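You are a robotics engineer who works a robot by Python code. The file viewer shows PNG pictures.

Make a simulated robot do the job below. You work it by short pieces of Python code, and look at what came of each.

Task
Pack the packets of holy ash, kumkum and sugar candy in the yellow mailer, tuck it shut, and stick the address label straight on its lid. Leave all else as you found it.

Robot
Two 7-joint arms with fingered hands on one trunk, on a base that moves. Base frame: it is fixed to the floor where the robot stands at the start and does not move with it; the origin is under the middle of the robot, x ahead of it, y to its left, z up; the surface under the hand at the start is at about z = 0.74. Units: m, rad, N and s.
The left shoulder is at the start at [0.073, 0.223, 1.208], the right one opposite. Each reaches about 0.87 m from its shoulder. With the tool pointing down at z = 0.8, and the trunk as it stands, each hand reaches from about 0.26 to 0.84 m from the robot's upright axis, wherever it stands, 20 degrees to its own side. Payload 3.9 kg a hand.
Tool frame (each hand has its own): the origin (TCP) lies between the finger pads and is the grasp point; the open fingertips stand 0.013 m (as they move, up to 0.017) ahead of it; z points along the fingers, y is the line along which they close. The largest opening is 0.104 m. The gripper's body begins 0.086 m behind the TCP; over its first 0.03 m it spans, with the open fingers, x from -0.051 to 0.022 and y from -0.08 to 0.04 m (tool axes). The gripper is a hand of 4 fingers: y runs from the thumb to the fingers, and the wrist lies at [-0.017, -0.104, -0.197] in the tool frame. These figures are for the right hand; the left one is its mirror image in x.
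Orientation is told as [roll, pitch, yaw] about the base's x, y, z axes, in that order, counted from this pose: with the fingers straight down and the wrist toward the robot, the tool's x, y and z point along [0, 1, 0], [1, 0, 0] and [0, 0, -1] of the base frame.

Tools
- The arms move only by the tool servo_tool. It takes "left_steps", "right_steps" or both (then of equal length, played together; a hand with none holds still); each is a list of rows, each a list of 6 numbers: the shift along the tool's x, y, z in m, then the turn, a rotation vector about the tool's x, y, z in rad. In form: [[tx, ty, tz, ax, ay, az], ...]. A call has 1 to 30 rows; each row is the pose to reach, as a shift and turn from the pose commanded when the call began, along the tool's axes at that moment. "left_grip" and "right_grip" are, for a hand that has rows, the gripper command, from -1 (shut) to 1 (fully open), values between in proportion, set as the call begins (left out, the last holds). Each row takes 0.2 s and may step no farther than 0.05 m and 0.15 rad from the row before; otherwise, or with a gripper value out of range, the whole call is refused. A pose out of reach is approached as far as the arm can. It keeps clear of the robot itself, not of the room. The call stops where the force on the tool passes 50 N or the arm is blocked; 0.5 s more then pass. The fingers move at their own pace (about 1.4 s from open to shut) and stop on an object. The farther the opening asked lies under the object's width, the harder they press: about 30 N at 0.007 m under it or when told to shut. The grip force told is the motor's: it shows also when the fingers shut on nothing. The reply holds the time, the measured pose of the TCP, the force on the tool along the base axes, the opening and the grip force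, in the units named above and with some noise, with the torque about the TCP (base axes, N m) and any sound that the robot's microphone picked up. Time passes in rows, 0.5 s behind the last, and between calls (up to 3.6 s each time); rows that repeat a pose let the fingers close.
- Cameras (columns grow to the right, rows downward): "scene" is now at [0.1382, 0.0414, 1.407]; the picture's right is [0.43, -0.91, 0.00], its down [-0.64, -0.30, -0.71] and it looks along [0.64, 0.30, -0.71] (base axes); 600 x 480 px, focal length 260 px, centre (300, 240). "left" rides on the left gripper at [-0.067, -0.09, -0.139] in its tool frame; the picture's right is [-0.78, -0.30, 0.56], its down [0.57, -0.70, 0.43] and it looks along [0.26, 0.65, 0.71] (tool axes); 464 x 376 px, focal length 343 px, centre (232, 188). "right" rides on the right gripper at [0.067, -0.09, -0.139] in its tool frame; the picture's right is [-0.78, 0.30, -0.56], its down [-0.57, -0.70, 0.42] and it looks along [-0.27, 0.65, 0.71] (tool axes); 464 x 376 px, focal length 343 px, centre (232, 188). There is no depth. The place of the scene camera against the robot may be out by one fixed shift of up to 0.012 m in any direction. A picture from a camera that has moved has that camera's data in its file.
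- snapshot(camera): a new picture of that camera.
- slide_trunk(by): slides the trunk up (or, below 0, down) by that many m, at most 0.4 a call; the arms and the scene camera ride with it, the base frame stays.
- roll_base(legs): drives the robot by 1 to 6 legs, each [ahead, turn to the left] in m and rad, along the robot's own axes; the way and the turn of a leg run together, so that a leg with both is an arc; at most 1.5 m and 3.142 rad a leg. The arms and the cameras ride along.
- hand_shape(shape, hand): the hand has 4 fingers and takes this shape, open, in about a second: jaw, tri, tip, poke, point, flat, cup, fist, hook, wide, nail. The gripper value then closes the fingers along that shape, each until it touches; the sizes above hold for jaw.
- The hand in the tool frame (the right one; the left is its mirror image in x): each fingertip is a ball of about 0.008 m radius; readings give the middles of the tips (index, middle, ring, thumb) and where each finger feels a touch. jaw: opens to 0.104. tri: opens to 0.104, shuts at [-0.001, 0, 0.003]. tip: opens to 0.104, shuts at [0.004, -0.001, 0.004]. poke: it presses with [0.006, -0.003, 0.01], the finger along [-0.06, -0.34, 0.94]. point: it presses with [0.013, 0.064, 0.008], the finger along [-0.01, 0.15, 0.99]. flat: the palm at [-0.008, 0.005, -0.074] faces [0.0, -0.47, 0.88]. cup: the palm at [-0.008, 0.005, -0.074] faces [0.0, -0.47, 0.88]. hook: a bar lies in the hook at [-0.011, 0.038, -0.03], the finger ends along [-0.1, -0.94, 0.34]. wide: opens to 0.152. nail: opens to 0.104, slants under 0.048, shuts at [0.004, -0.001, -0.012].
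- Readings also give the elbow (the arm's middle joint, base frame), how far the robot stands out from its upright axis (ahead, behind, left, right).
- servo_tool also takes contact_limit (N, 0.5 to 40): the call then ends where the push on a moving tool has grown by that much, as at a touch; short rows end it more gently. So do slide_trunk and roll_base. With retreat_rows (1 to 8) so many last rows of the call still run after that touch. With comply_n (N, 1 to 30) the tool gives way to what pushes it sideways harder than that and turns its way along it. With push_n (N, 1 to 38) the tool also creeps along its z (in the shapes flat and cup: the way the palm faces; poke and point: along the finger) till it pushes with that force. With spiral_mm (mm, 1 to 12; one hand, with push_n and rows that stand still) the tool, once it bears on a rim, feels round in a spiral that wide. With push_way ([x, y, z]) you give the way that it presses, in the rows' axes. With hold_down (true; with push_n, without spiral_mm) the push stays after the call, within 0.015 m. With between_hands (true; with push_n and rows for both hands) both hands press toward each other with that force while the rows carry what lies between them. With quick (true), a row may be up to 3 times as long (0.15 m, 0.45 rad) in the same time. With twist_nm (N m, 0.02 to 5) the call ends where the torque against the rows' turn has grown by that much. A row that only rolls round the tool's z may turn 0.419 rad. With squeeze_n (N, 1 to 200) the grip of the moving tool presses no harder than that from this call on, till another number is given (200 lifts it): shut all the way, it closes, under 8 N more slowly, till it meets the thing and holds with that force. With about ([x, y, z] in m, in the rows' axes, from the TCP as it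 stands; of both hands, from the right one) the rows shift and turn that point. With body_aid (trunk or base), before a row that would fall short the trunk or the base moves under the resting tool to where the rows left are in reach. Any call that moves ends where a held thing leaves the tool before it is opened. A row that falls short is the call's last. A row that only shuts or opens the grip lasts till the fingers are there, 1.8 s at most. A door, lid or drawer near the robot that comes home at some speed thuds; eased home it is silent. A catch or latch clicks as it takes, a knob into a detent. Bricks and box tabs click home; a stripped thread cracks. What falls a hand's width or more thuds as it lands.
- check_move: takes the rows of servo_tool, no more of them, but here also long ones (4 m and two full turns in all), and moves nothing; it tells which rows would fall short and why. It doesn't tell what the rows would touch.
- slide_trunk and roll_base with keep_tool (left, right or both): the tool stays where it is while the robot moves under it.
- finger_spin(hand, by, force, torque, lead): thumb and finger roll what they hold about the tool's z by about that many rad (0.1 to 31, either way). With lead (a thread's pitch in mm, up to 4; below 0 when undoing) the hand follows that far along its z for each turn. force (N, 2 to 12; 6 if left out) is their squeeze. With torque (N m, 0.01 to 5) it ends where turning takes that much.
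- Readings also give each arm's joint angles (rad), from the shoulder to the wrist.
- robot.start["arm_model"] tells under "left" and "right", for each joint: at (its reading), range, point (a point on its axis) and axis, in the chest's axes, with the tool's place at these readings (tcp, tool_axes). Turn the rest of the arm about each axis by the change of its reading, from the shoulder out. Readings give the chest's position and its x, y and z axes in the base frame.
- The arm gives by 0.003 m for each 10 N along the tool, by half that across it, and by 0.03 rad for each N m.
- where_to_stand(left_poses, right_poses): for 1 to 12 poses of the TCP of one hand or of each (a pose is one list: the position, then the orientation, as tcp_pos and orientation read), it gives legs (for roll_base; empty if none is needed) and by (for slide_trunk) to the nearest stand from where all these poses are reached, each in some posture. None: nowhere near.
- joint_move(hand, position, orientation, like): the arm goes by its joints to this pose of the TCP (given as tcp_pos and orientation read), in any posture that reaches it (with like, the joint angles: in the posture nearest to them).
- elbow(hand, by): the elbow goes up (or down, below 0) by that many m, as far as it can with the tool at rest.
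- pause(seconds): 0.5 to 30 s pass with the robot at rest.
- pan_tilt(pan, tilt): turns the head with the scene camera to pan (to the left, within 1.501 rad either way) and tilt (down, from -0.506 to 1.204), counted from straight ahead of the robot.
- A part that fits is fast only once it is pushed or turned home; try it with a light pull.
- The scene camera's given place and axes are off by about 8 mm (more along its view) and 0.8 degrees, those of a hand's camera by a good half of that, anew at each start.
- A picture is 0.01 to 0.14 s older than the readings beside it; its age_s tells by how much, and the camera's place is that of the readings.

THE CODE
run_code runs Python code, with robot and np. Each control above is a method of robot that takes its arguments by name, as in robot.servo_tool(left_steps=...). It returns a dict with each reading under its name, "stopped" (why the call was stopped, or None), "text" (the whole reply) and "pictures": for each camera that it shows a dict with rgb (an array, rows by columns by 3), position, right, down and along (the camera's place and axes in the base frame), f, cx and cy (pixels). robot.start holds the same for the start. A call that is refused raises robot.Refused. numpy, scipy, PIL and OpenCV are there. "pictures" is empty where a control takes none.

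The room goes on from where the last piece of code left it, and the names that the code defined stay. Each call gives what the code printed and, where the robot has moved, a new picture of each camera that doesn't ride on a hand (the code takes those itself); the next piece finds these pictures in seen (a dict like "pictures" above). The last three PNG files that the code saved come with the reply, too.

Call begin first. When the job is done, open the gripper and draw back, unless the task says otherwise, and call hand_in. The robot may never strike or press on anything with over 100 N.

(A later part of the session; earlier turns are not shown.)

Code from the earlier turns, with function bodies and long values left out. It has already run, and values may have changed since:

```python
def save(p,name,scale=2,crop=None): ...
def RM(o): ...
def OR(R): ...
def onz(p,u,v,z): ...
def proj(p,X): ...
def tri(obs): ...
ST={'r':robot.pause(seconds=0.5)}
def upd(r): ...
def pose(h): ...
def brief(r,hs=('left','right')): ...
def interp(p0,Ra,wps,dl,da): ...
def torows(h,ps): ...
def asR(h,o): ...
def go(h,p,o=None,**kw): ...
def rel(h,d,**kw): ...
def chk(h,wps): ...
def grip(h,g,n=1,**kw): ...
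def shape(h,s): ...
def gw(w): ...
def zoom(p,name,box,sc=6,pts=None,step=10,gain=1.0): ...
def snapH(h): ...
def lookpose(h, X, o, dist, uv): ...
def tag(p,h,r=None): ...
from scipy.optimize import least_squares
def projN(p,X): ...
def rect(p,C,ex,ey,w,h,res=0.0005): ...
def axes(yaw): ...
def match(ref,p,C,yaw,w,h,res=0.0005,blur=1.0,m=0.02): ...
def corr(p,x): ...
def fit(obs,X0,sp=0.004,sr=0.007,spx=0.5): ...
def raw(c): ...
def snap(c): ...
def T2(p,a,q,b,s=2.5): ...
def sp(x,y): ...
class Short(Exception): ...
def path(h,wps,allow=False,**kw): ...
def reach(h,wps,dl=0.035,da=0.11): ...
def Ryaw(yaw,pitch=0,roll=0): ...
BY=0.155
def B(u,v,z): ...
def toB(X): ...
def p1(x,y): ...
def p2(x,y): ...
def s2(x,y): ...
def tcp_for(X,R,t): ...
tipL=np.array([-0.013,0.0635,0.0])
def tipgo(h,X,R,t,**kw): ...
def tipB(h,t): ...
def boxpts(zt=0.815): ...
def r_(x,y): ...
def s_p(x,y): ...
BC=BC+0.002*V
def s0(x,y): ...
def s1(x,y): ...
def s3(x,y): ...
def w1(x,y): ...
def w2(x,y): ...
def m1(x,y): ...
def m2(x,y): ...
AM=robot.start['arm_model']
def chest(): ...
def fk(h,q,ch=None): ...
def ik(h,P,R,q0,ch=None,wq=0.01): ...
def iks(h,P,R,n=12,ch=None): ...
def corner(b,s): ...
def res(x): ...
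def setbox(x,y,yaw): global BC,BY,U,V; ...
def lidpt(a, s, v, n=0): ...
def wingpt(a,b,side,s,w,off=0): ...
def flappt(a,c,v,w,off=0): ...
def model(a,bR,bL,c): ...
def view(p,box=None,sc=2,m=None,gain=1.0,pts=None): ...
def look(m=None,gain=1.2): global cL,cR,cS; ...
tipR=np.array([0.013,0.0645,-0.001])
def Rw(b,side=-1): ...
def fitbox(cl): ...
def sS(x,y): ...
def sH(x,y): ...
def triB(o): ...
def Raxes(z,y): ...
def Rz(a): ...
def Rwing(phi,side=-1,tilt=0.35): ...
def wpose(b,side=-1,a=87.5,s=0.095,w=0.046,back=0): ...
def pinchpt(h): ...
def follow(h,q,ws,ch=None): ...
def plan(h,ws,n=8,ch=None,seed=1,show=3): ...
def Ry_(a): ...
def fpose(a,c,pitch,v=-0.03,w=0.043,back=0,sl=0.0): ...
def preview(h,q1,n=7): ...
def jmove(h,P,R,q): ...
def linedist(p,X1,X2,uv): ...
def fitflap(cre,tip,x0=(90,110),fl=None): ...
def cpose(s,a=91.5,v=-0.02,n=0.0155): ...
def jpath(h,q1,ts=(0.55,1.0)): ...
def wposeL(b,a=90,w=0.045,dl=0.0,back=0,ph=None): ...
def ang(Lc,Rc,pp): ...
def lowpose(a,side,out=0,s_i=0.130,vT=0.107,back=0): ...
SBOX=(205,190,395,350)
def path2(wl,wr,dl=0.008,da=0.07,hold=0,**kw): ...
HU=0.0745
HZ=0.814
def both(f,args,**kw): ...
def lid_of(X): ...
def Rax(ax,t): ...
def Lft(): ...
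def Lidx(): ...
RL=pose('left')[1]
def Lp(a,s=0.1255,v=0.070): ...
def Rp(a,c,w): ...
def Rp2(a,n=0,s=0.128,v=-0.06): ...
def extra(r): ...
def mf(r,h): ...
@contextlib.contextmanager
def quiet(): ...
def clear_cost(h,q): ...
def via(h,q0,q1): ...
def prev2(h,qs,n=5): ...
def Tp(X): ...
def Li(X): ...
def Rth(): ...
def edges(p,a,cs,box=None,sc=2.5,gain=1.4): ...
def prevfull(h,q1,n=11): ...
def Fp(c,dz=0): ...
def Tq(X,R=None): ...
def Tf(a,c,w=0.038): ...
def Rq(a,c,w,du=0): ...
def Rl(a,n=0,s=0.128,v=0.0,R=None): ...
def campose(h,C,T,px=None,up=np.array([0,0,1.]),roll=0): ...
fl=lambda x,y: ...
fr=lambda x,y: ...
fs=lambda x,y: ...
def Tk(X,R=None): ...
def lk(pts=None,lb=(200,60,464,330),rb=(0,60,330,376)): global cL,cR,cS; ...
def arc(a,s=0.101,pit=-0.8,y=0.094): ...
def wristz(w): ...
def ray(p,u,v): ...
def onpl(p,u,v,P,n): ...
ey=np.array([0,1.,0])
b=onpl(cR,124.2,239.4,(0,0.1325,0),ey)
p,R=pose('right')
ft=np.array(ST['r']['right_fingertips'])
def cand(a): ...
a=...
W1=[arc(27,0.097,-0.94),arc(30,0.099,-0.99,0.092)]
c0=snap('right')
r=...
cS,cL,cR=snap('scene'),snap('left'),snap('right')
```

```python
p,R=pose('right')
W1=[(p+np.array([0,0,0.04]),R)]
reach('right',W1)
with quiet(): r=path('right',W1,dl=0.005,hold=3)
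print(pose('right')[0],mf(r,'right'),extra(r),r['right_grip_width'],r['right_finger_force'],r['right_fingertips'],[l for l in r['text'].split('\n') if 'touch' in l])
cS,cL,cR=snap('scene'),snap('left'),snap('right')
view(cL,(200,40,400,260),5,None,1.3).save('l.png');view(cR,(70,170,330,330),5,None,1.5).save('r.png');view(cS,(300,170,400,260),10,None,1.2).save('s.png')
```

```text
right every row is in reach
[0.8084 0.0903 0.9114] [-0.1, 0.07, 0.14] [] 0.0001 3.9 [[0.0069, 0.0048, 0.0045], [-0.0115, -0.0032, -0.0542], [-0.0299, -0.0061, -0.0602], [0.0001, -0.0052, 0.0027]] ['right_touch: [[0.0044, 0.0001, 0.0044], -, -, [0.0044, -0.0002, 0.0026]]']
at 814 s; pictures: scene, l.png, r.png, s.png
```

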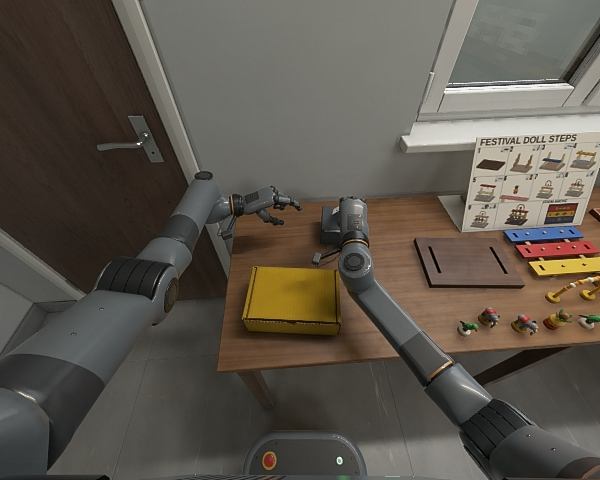

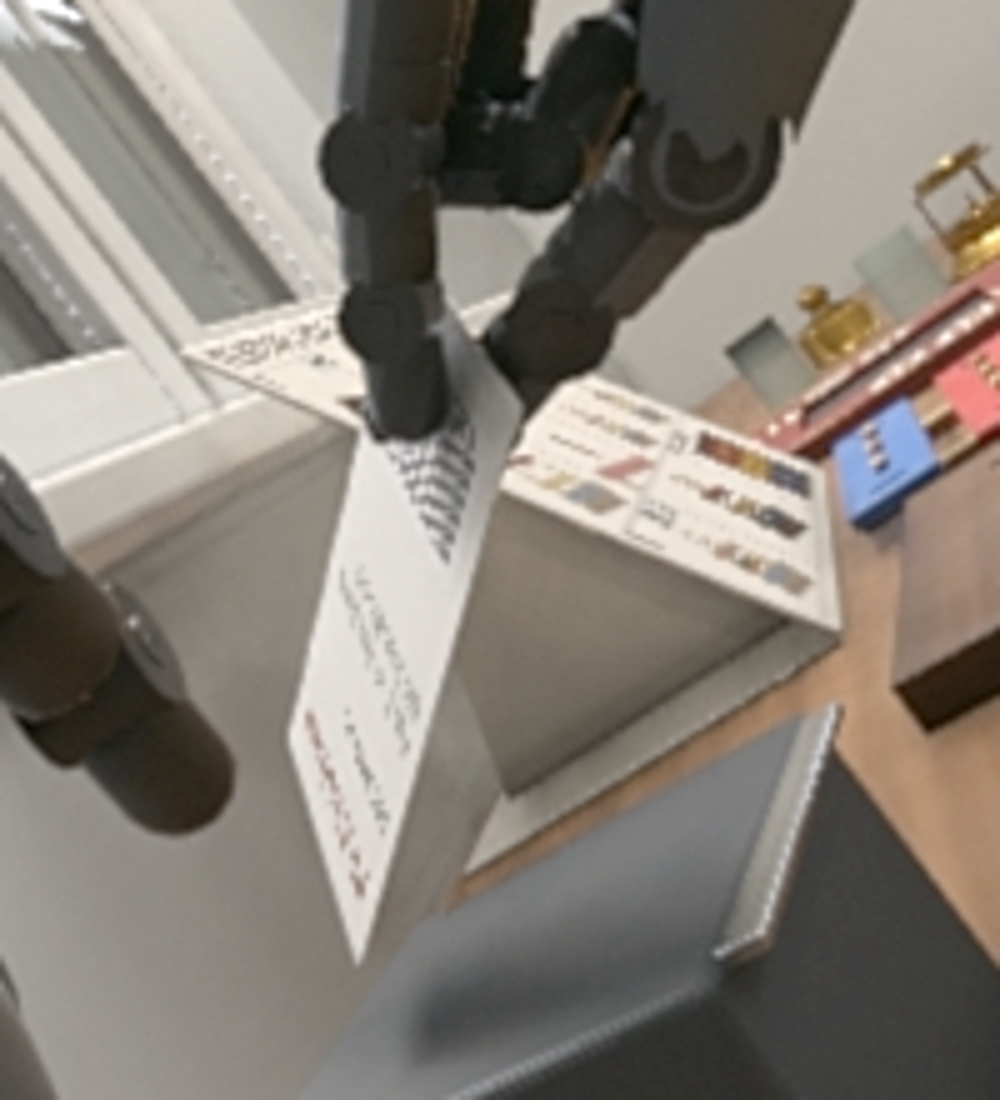

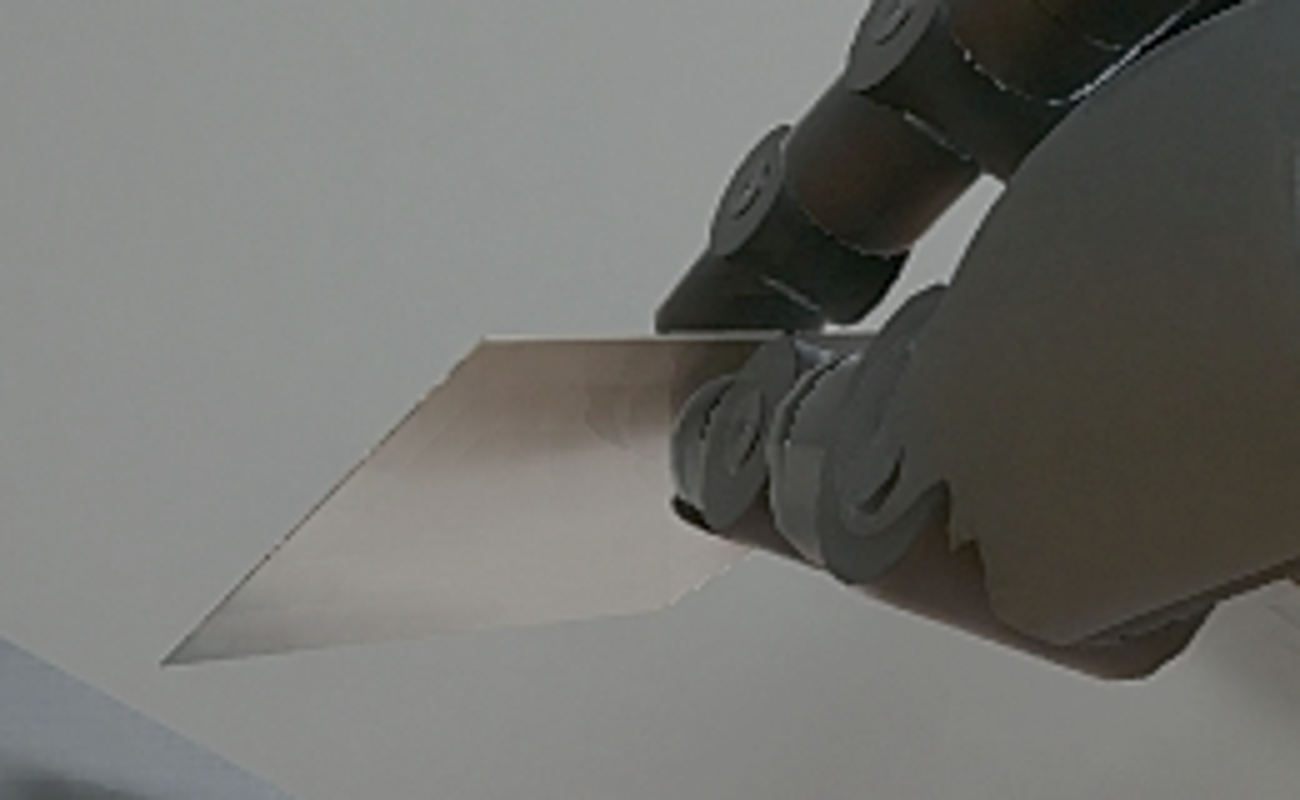

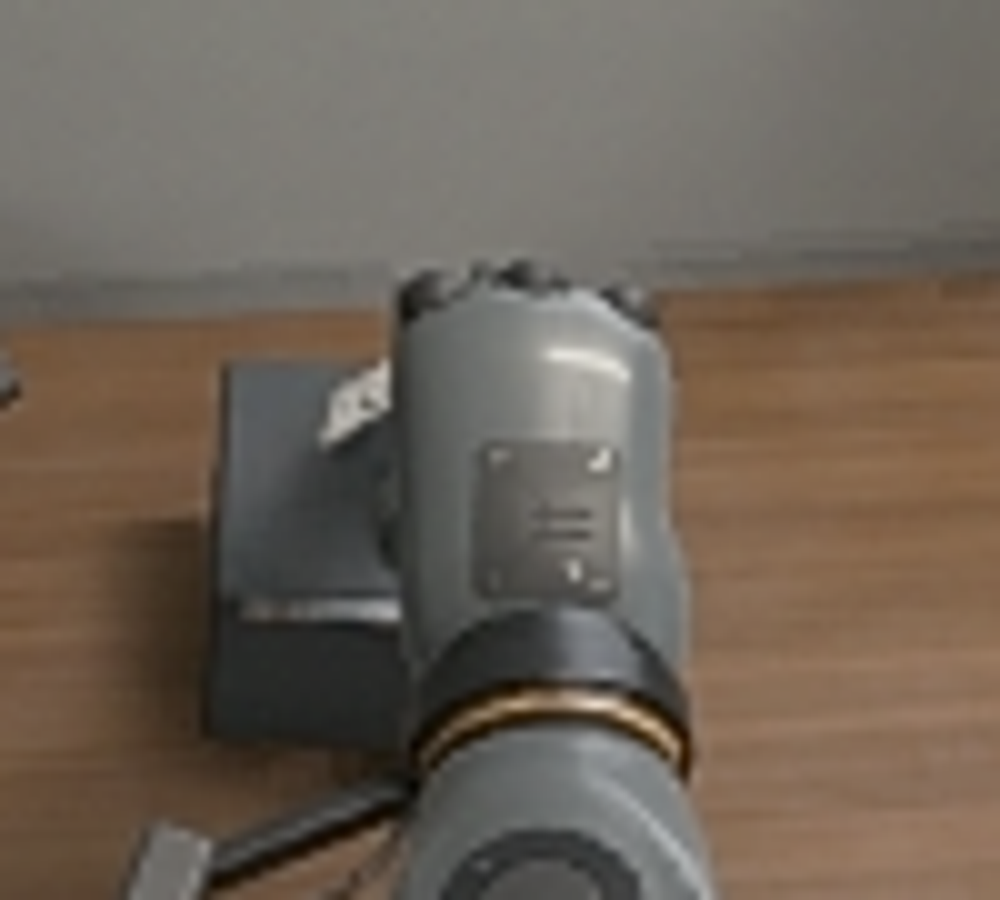

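```python
from scipy.spatial.transform import Rotation as Rot
LC={'fl':(0.0575,0.03885),'fr':(0.0575,-0.03885),'nl':(-0.0575,0.03885),'nr':(-0.0575,-0.03885)}
def labpts(c,Rl): return {k:c+Rl@np.array([v[0],v[1],0]) for k,v in LC.items()}
def fitlab(obs,c0,Rl0,prior=None):
    def res(x):
        P=labpts(x[:3],Rot.from_rotvec(x[3:]).as_matrix()@Rl0)
        e=[proj(p,P[k])-np.array(uv) for p,k,uv in obs]
        if prior is not None: e.append(prior(x[:3],Rot.from_rotvec(x[3:]).as_matrix()@Rl0))
        return np.concatenate(e)
    s=least_squares(res,np.r_[c0,0,0,0],x_scale=[.01]*3+[.1]*3);print(np.round(s.fun,1))
    return s.x[:3],Rot.from_rotvec(s.x[3:]).as_matrix()@Rl0
obs=[(cL,'fl',(271.6,233.6)),(cL,'fr',(257.6,188)),(cL,'nl',(304.4,122.4)),(cR,'nl',(166.8,237.6)),(cR,'fl',(102,302.8)),(cR,'fr',(203.6,291.2))]
c,Rl=fitlab(obs,np.array([0.84,0.09,0.88]),Rot.from_euler('xyz',[-0.4,0.6,0]).as_matrix())
p,R=pose('right')
cT,RlT=R.T@(c-p),R.T@Rl
print(c,Rot.from_matrix(Rl).as_euler('xyz',degrees=True));print(cT,RlT)
print('pinch in label',Rl.T@(p+R@np.array([0.0035,0,0.0036])-c))
view(cS,SBOX,6,None,1.2).save('s.png');print(SBOX)
print(OR(RL))
```

```text
[-1.9 -2.2 -1.5 -2.2 -2.4 -2.3 -1.   1.7 -0.4  1.4 -1.8  1.5]
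[0.8505 0.0855 0.8853] [-37.0789  34.9767  -5.2884]
[-0.0048  0.0016  0.0496] [[-0.0744  0.8248  0.5606]
 [-0.0264 -0.5635  0.8257]
 [ 0.9969  0.0467  0.0637]]
pinch in label [-0.0464  0.0055  0.0004]
(205, 190, 395, 350)
[-0.018 -0.287 -1.495]
at 814 s; pictures: s.png
```

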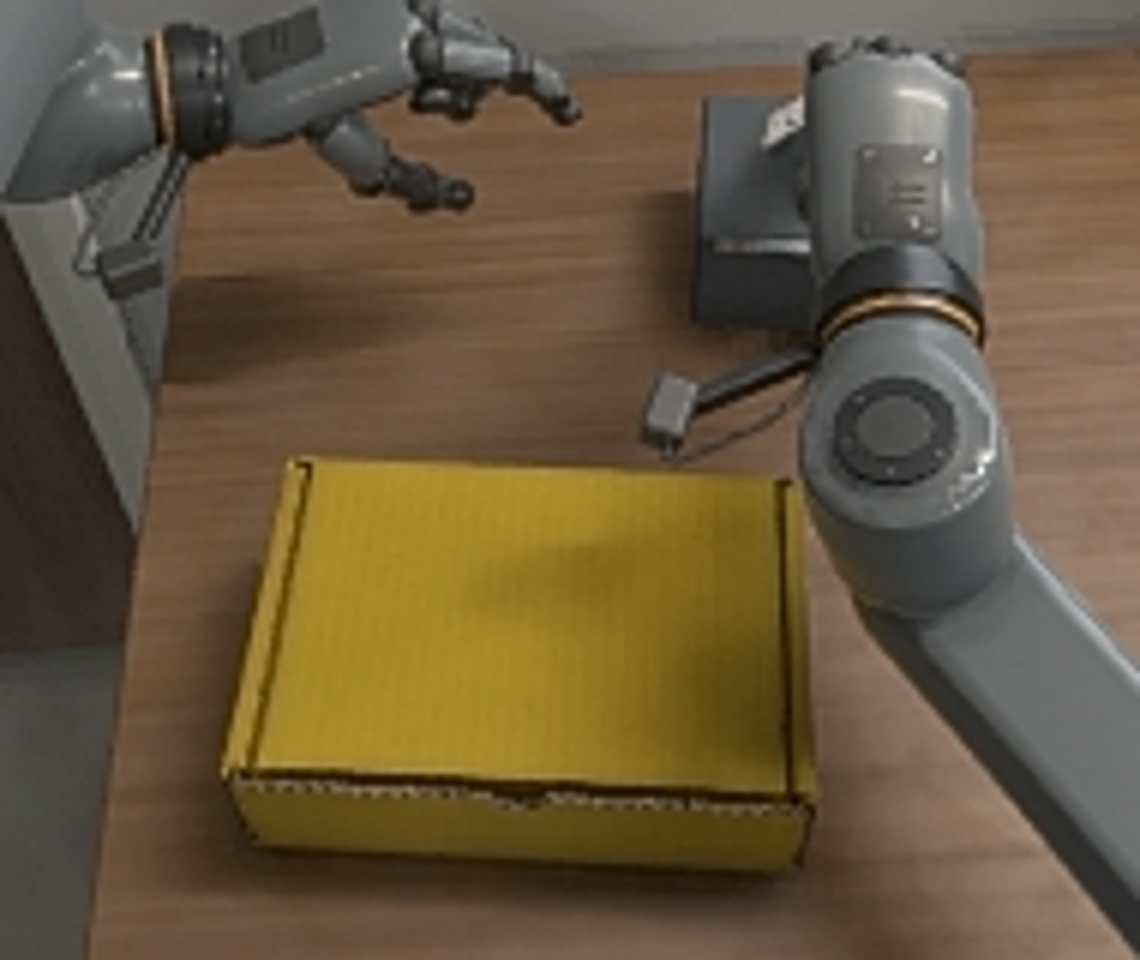

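```python
f=lambda x,y:(SBOX[0]+x/6,SBOX[1]+y/6)
x=fitbox([(cS,(1,1,1),f(290,457)),(cS,(1,-1,1),f(803,483)),(cS,(-1,1,1),f(220,773)),(cS,(-1,-1,1),f(822,805)),(cS,(-1,1,0),f(250,845)),(cS,(-1,-1,0),f(803,868))])
setbox(*x);print(BC,BY,HU,HZ)
def labpose(ang,gap=0.0,uf=0.060,v=0.0,yaw=0.0,roll=0.0):
    # far edge of the label at u=uf, gap above the lid; ang = slope in degrees
    Rl=Rot.from_euler('xyz',[roll,np.radians(ang),BY+yaw]).as_matrix()
    F=B(uf,v,0.815+gap);c=F-Rl@np.array([0.0575,0,0])
    Rh=Rl@RlT.T;return c-Rh@cT,Rh
for a in (12,15,20,25,30,35):
    w=labpose(a);print(a,np.round(w[0],3),np.round(OR(w[1]),2),[np.round(toB(q),3) for q in wristz(w)])
```

```text
[0.586  0.2154 0.0347] [ 0.7  0.8 -0.8 -0.2  1.5  0.1 -1.5 -0.4  1.5 -0.  -1.3  0.8]
[0.586  0.2154 0.    ] 0.03465034251299337 0.0745 0.814
12 [0.541 0.216 0.836] [ 1.32 -0.95 -1.28] [array([-0.256,  0.038,  0.77 ]), array([-0.193,  0.102,  0.82 ])]
15 [0.542 0.216 0.841] [ 1.23 -0.93 -1.21] [array([-0.258,  0.038,  0.787]), array([-0.192,  0.102,  0.834])]
20 [0.545 0.216 0.85 ] [ 1.1  -0.9  -1.11] [array([-0.259,  0.038,  0.814]), array([-0.19 ,  0.102,  0.855])]
25 [0.548 0.217 0.859] [ 0.98 -0.86 -1.01] [array([-0.258,  0.038,  0.842]), array([-0.185,  0.102,  0.877])]
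30 [0.552 0.217 0.867] [ 0.87 -0.82 -0.93] [array([-0.254,  0.038,  0.87 ]), array([-0.179,  0.102,  0.898])]
35 [0.557 0.217 0.875] [ 0.77 -0.76 -0.86] [array([-0.248,  0.038,  0.897]), array([-0.171,  0.102,  0.919])]
at 814 s; pictures: none, as the robot has not moved
```

```python
q=np.array(ST['r']['right_joint angles']);print(q,np.round(np.array(AM['right']['range']),2))
up=lambda w,dz:(w[0]+np.array([0,0,dz]),w[1])
ws=[up(labpose(35),0.07),up(labpose(16),0.07),labpose(16)]
reach('right',[up(pose('right'),0.04)]+ws)
C0=np.array(ST['r']['chest position']);A0=np.array(ST['r']['chest axes']);print(C0,A0)
```

```text
[ 0.206  0.271 -0.506  1.422 -1.491 -0.599  1.841] [[-1.15  2.97]
 [-0.4   2.57]
 [-2.57  2.57]
 [ 0.03  2.51]
 [-2.86  2.86]
 [-2.01  2.01]
 [-3.    3.  ]]
right every row is in reach
[0.1224 0.1506 1.2048] [[ 0.9968  0.0799 -0.0002]
 [-0.0799  0.9968  0.    ]
 [ 0.0002  0.      1.    ]]
at 814 s; pictures: scene
```

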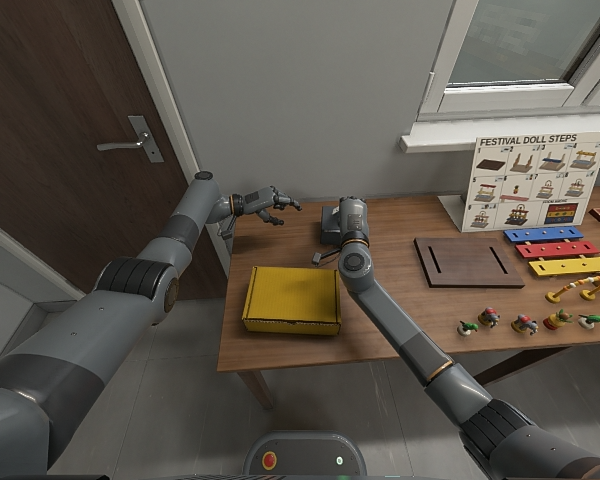

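```python
p0,Ra=pose('right')
c0_,C0_=chest()
for back in (0,0.1,0.18):
    ch=(c0_-back*C0_[:,0],C0_)
    ps=interp(p0-back*C0_[:,0],Ra,[up((p0-back*C0_[:,0],Ra),0.04)]+ws,0.04,0.12)
    qs,em,mm,j=follow('right',q,ps,ch)
    pts_=fk('right',qs[-1],ch)[2]
    print(back,round(em,3),round(mm,2),round(j,2),np.round(qs[-1],2),'elb',np.round(pts_[3],3),'wr',np.round(pts_[5],3),'ax6',np.round(pts_[6],3))
print(tipL,tipR)
ql=np.array(ST['r']['left_joint angles'])
```

```text
0 0.0 0.31 0.16 [-0.09  0.02 -1.    1.19 -2.01 -1.54  2.69] elb [ 0.198 -0.048  0.915] wr [0.327 0.245 0.792] ax6 [0.377 0.23  0.809]
0.1 0.0 0.26 0.18 [ 0.15 -0.05 -0.9   0.97 -1.9  -1.46  2.75] elb [ 0.169 -0.03   0.923] wr [0.327 0.245 0.792] ax6 [0.377 0.23  0.809]
0.18 0.001 0.15 0.2 [ 0.41 -0.12 -0.86  0.67 -1.77 -1.43  2.85] elb [ 0.153 -0.004  0.95 ] wr [0.327 0.244 0.792] ax6 [0.377 0.23  0.809]
[-0.013   0.0635  0.    ] [ 0.013   0.0645 -0.001 ]
at 814 s; pictures: none, as the robot has not moved
```

```python
def st(r,h='right'):
    print(h,np.round(toB(pose(h)[0]),4),np.round(OR(pose(h)[1]),3),'F',mf(r,h),'w',r[h+'_grip_width'],r[h+'_finger_force'],r['stopped'],extra(r))
with quiet():
    r=path('right',[up(pose('right'),0.05)],dl=0.012)
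    r2=path('left',[up(pose('left'),0.10)],dl=0.025)
print(extra(r),extra(r2))
r=upd(robot.roll_base(legs=[[-0.07,0]]));print(r['stopped'],extra(r),r['robot x, y, heading'] if 'robot x, y, heading' in r else '')
ws=[up(labpose(30),0.09),up(labpose(16),0.08)]
if reach('right',ws):
    with quiet(): r=path('right',ws,dl=0.015,da=0.05,hold=2)
    st(r);print(r['right_joint angles'],r['right_elbow'])
look()
```

```text
[] []
None [] [0.0485, 0.1451, 0.076]
right every row is in reach
right [-0.046   0.002   0.9244] [ 1.207 -0.927 -1.19 ] F [-0.48, -0.16, -0.42] w 0.0001 3.6 None []
[0.18, 0.127, -1.101, 1.379, -1.684, -1.541, 2.45] [0.2052, -0.074, 0.9193]
at 823 s; pictures: scene, s.png, l.png, r.png
```

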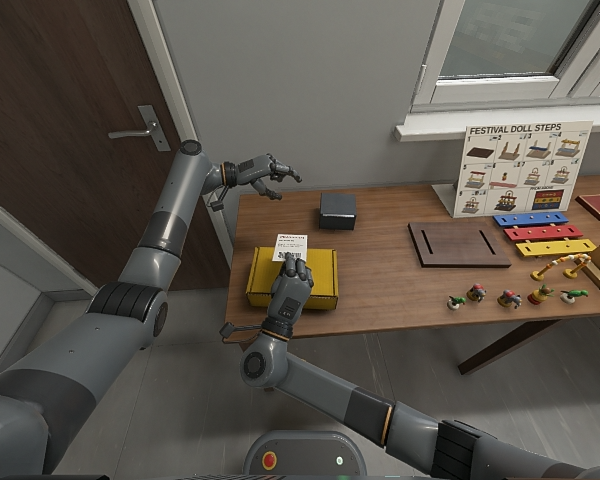

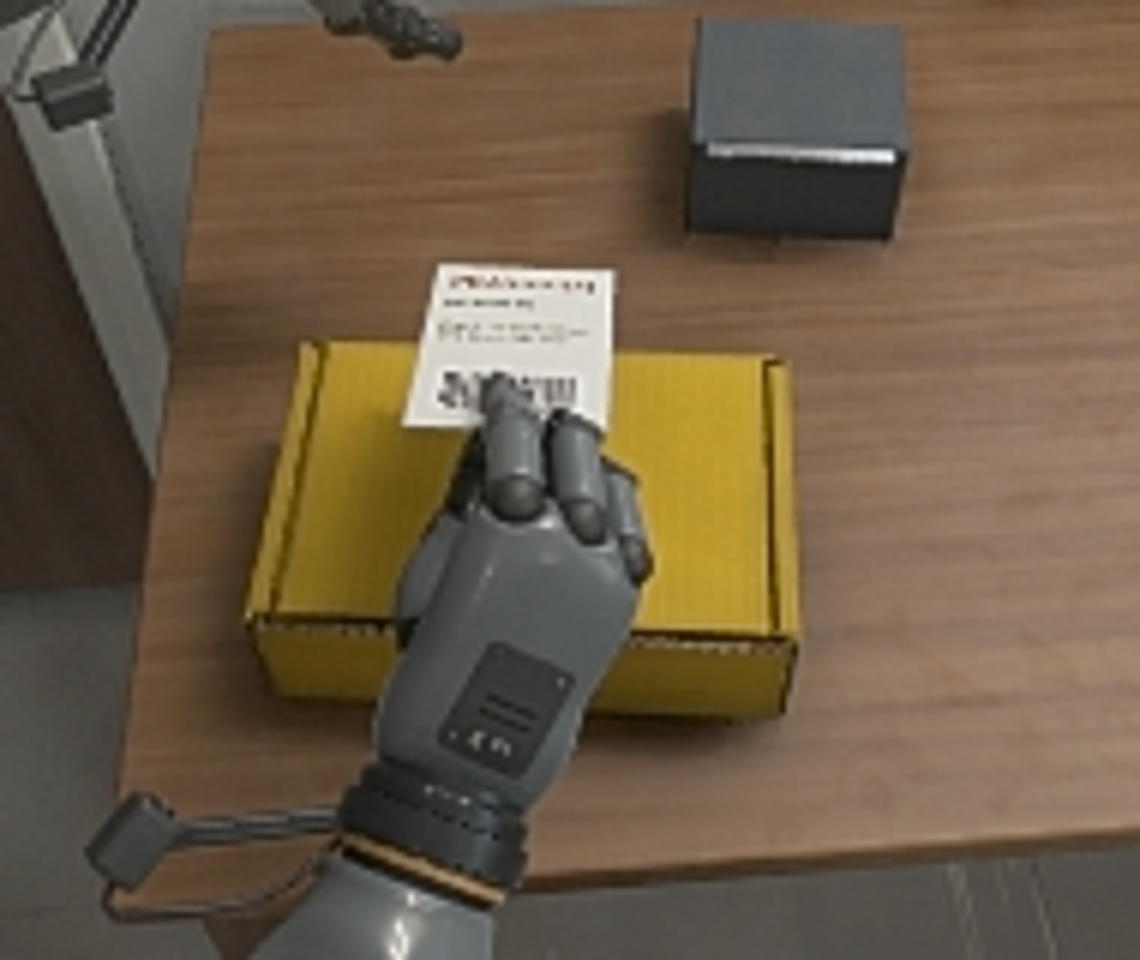

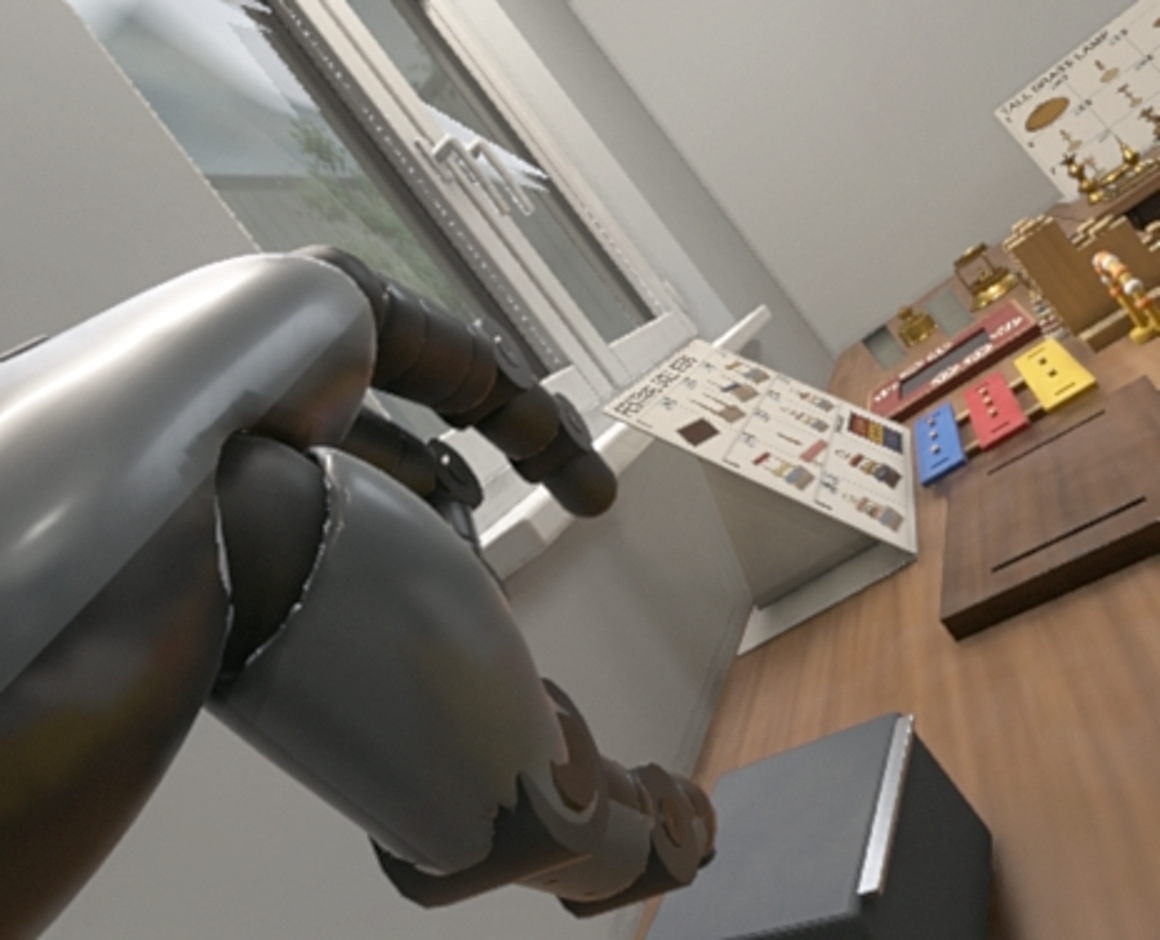

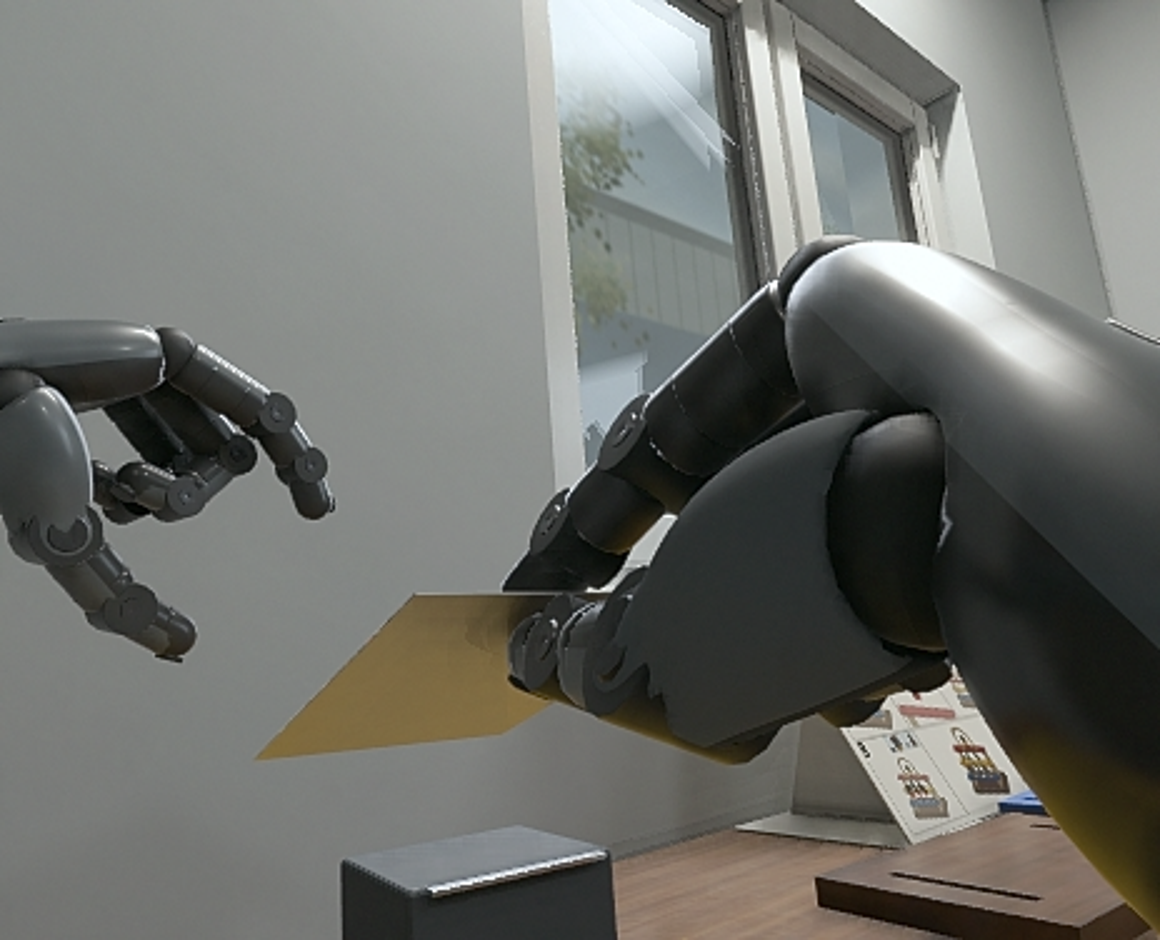

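```python
ws=[labpose(16,0.02)]
if reach('right',ws):
    with quiet(): r=path('right',ws,dl=0.012,da=0.05,hold=1)
    st(r);print(r['right_joint angles'],r['right_elbow'])
with quiet(): r=shape('left','point')
print(ST['r']['left_fingertips'])
RLp=Ryaw(BY-1.4,-0.25,0)
iP=np.array(ST['r']['left_fingertips'][0])
def LP_(u,v,z,R=None):
    R=RLp if R is None else R;return (tcp_for(B(u,v,z),R,iP),R)
wl=[LP_(0.10,0.0,0.96),LP_(0.075,0.0,0.90)]
print([np.round(toB(w[0]),3) for w in wl],np.round(toB(pose('left')[0]),3))
if reach('left',wl):
    with quiet(): r=path('left',wl,dl=0.02,da=0.08,hold=2)
    st(r,'left');print(r['left_joint angles'],r['left_elbow'])
look()
```

```text
right every row is in reach
right [-0.0425  0.0029  0.8627] [ 1.207 -0.927 -1.19 ] F [0.3, 1.1, 0.3] w 0.0001 4.2 None []
[0.194, 0.07, -1.11, 1.134, -1.695, -1.58, 2.634] [0.2107, -0.0571, 0.9252]
[[-0.0129, 0.0646, -0.0008], [0.0113, -0.0072, -0.0531], [0.0293, -0.0103, -0.056], [-0.02, 0.0328, -0.0277]]
[array([0.102, 0.064, 0.943]), array([0.077, 0.064, 0.883])] [0.163 0.021 0.966]
left every row is in reach
left [0.0762 0.0636 0.8841] [ 0.    -0.255 -1.362] F [0.05, -0.15, -0.34] w 0.096 0.1 None []
[0.613, 0.419, -0.278, 1.422, 1.344, -1.393, -1.0] [0.2998, 0.4772, 1.006]
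at 829 s; pictures: scene, s.png, l.png, r.png
```

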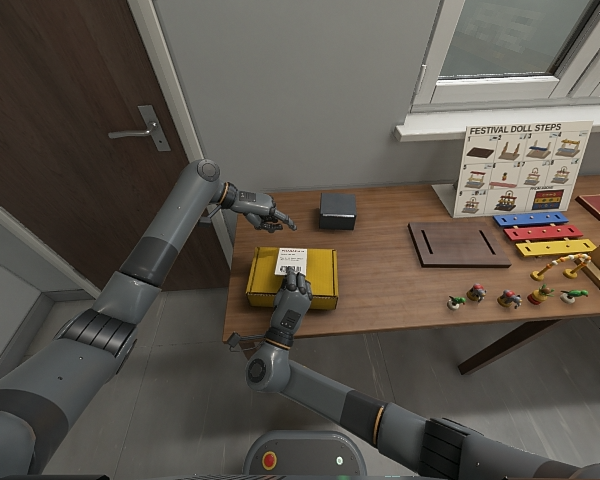

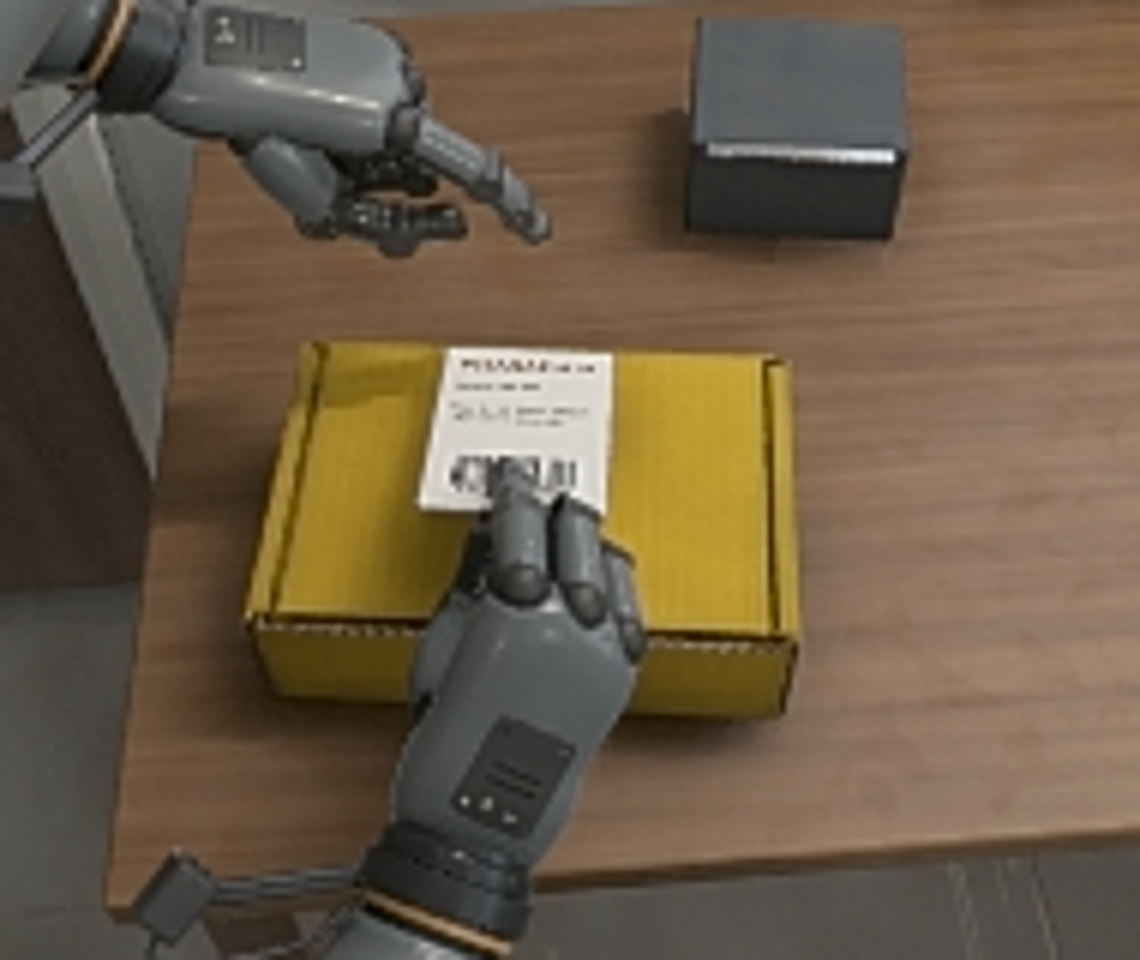

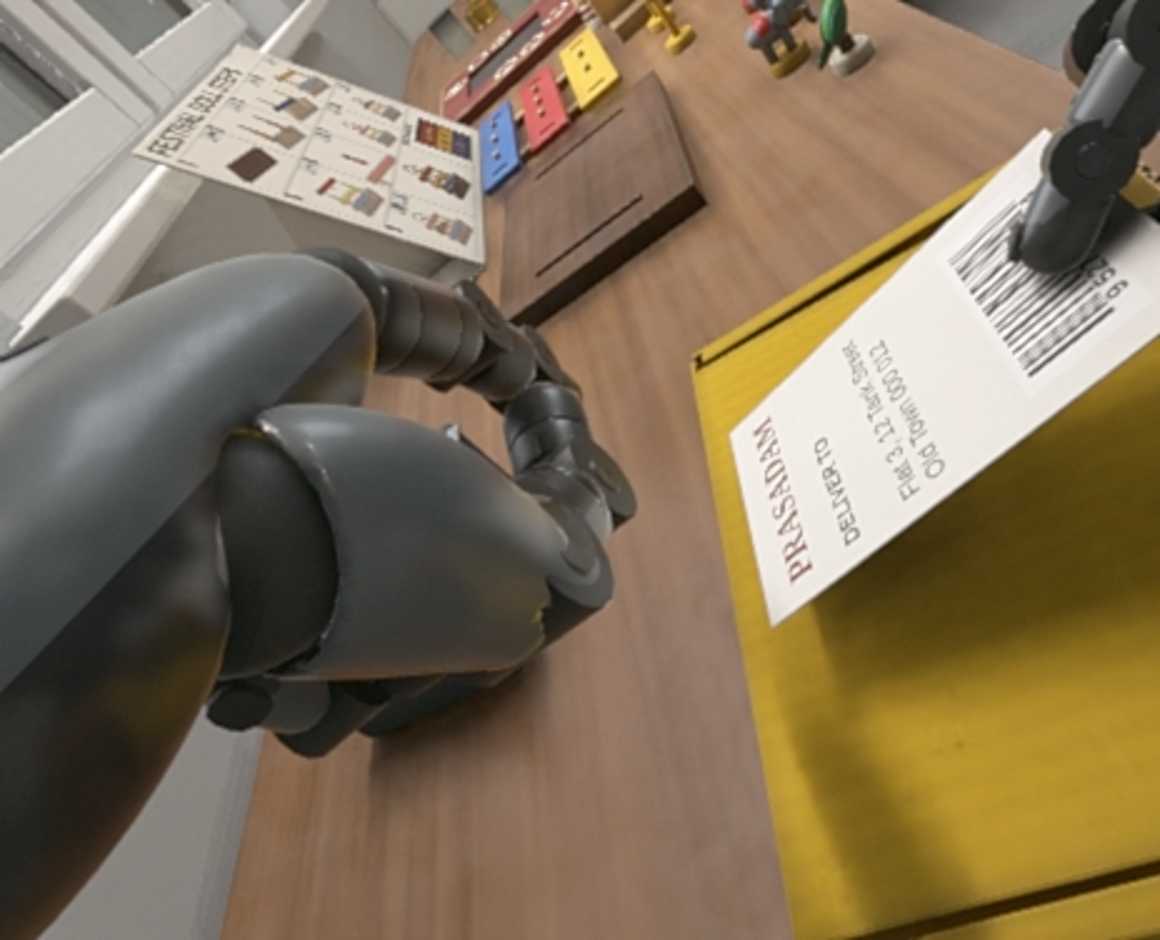

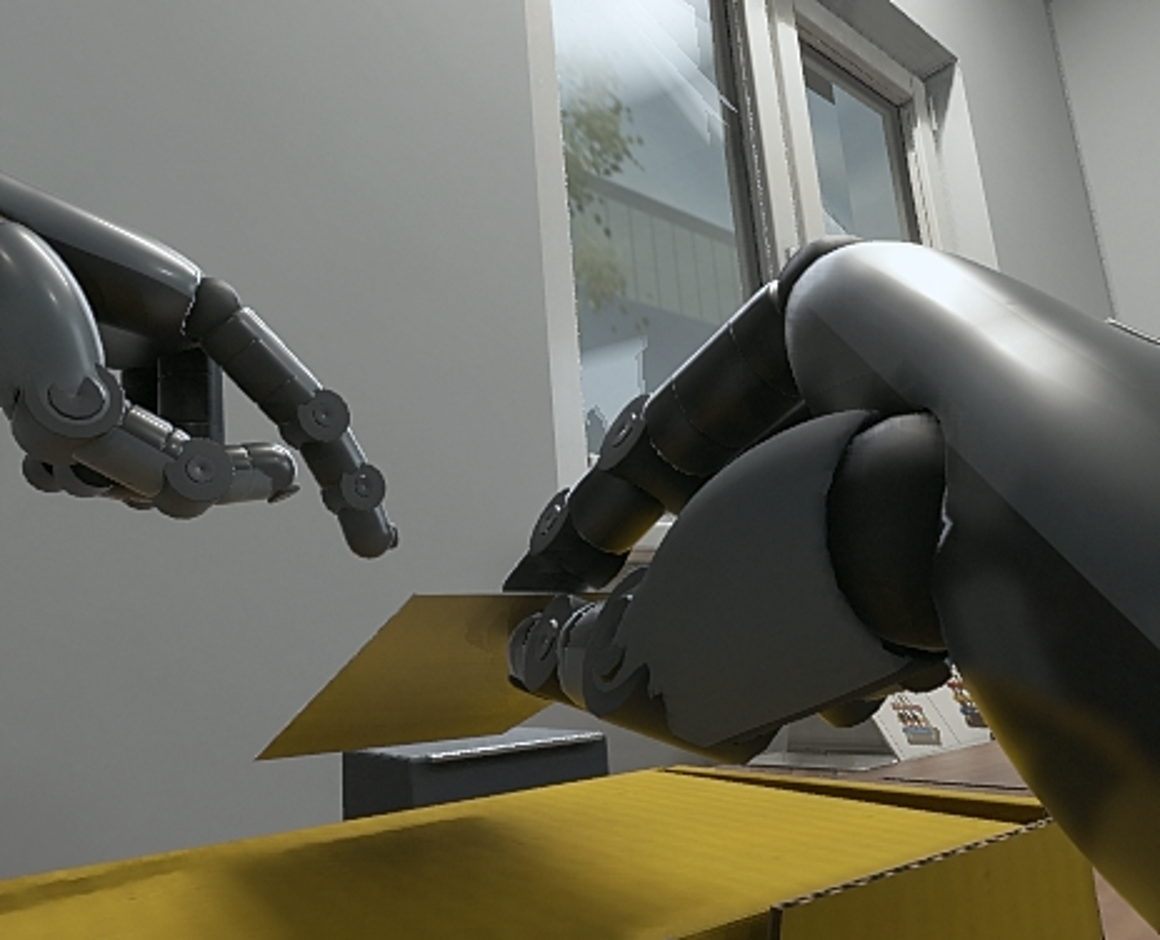

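```python
ws=[labpose(16,0.007)]
with quiet(): r=path('right',ws,dl=0.004,hold=1)
st(r)
wl=[LP_(0.035,0.02,0.94)]
if reach('left',wl):
    with quiet(): r=path('left',wl,dl=0.015,da=0.08,hold=3)
    st(r,'left')
cS,cL,cR=snap('scene'),snap('left'),snap('right')
p,R=pose('right');PP=list(labpts(p+R@cT,R@RlT).values())+[corner([BC[0],BC[1],BY,0.151,0.2315,0.0727],(a,b,1)) for a in (1,-1) for b in (1,-1)]
view(cL,(184,40,464,376),4,None,1.2,PP).save('l.png');view(cR,(60,200,464,376),4,None,1.3,PP).save('r.png');view(cS,(235,235,350,320),11,None,1.2,PP).save('s.png')
```

```text
right [-0.042   0.0027  0.8505] [ 1.202 -0.932 -1.194] F [0.0, -0.2, 0.4] w 0.0001 3.8 None []
left every row is in reach
left [0.0376 0.0826 0.9226] [ 0.004 -0.246 -1.364] F [0.14, -0.04, 0.51] w 0.096 0.0 None []
at 832 s; pictures: scene, l.png, r.png, s.png
```

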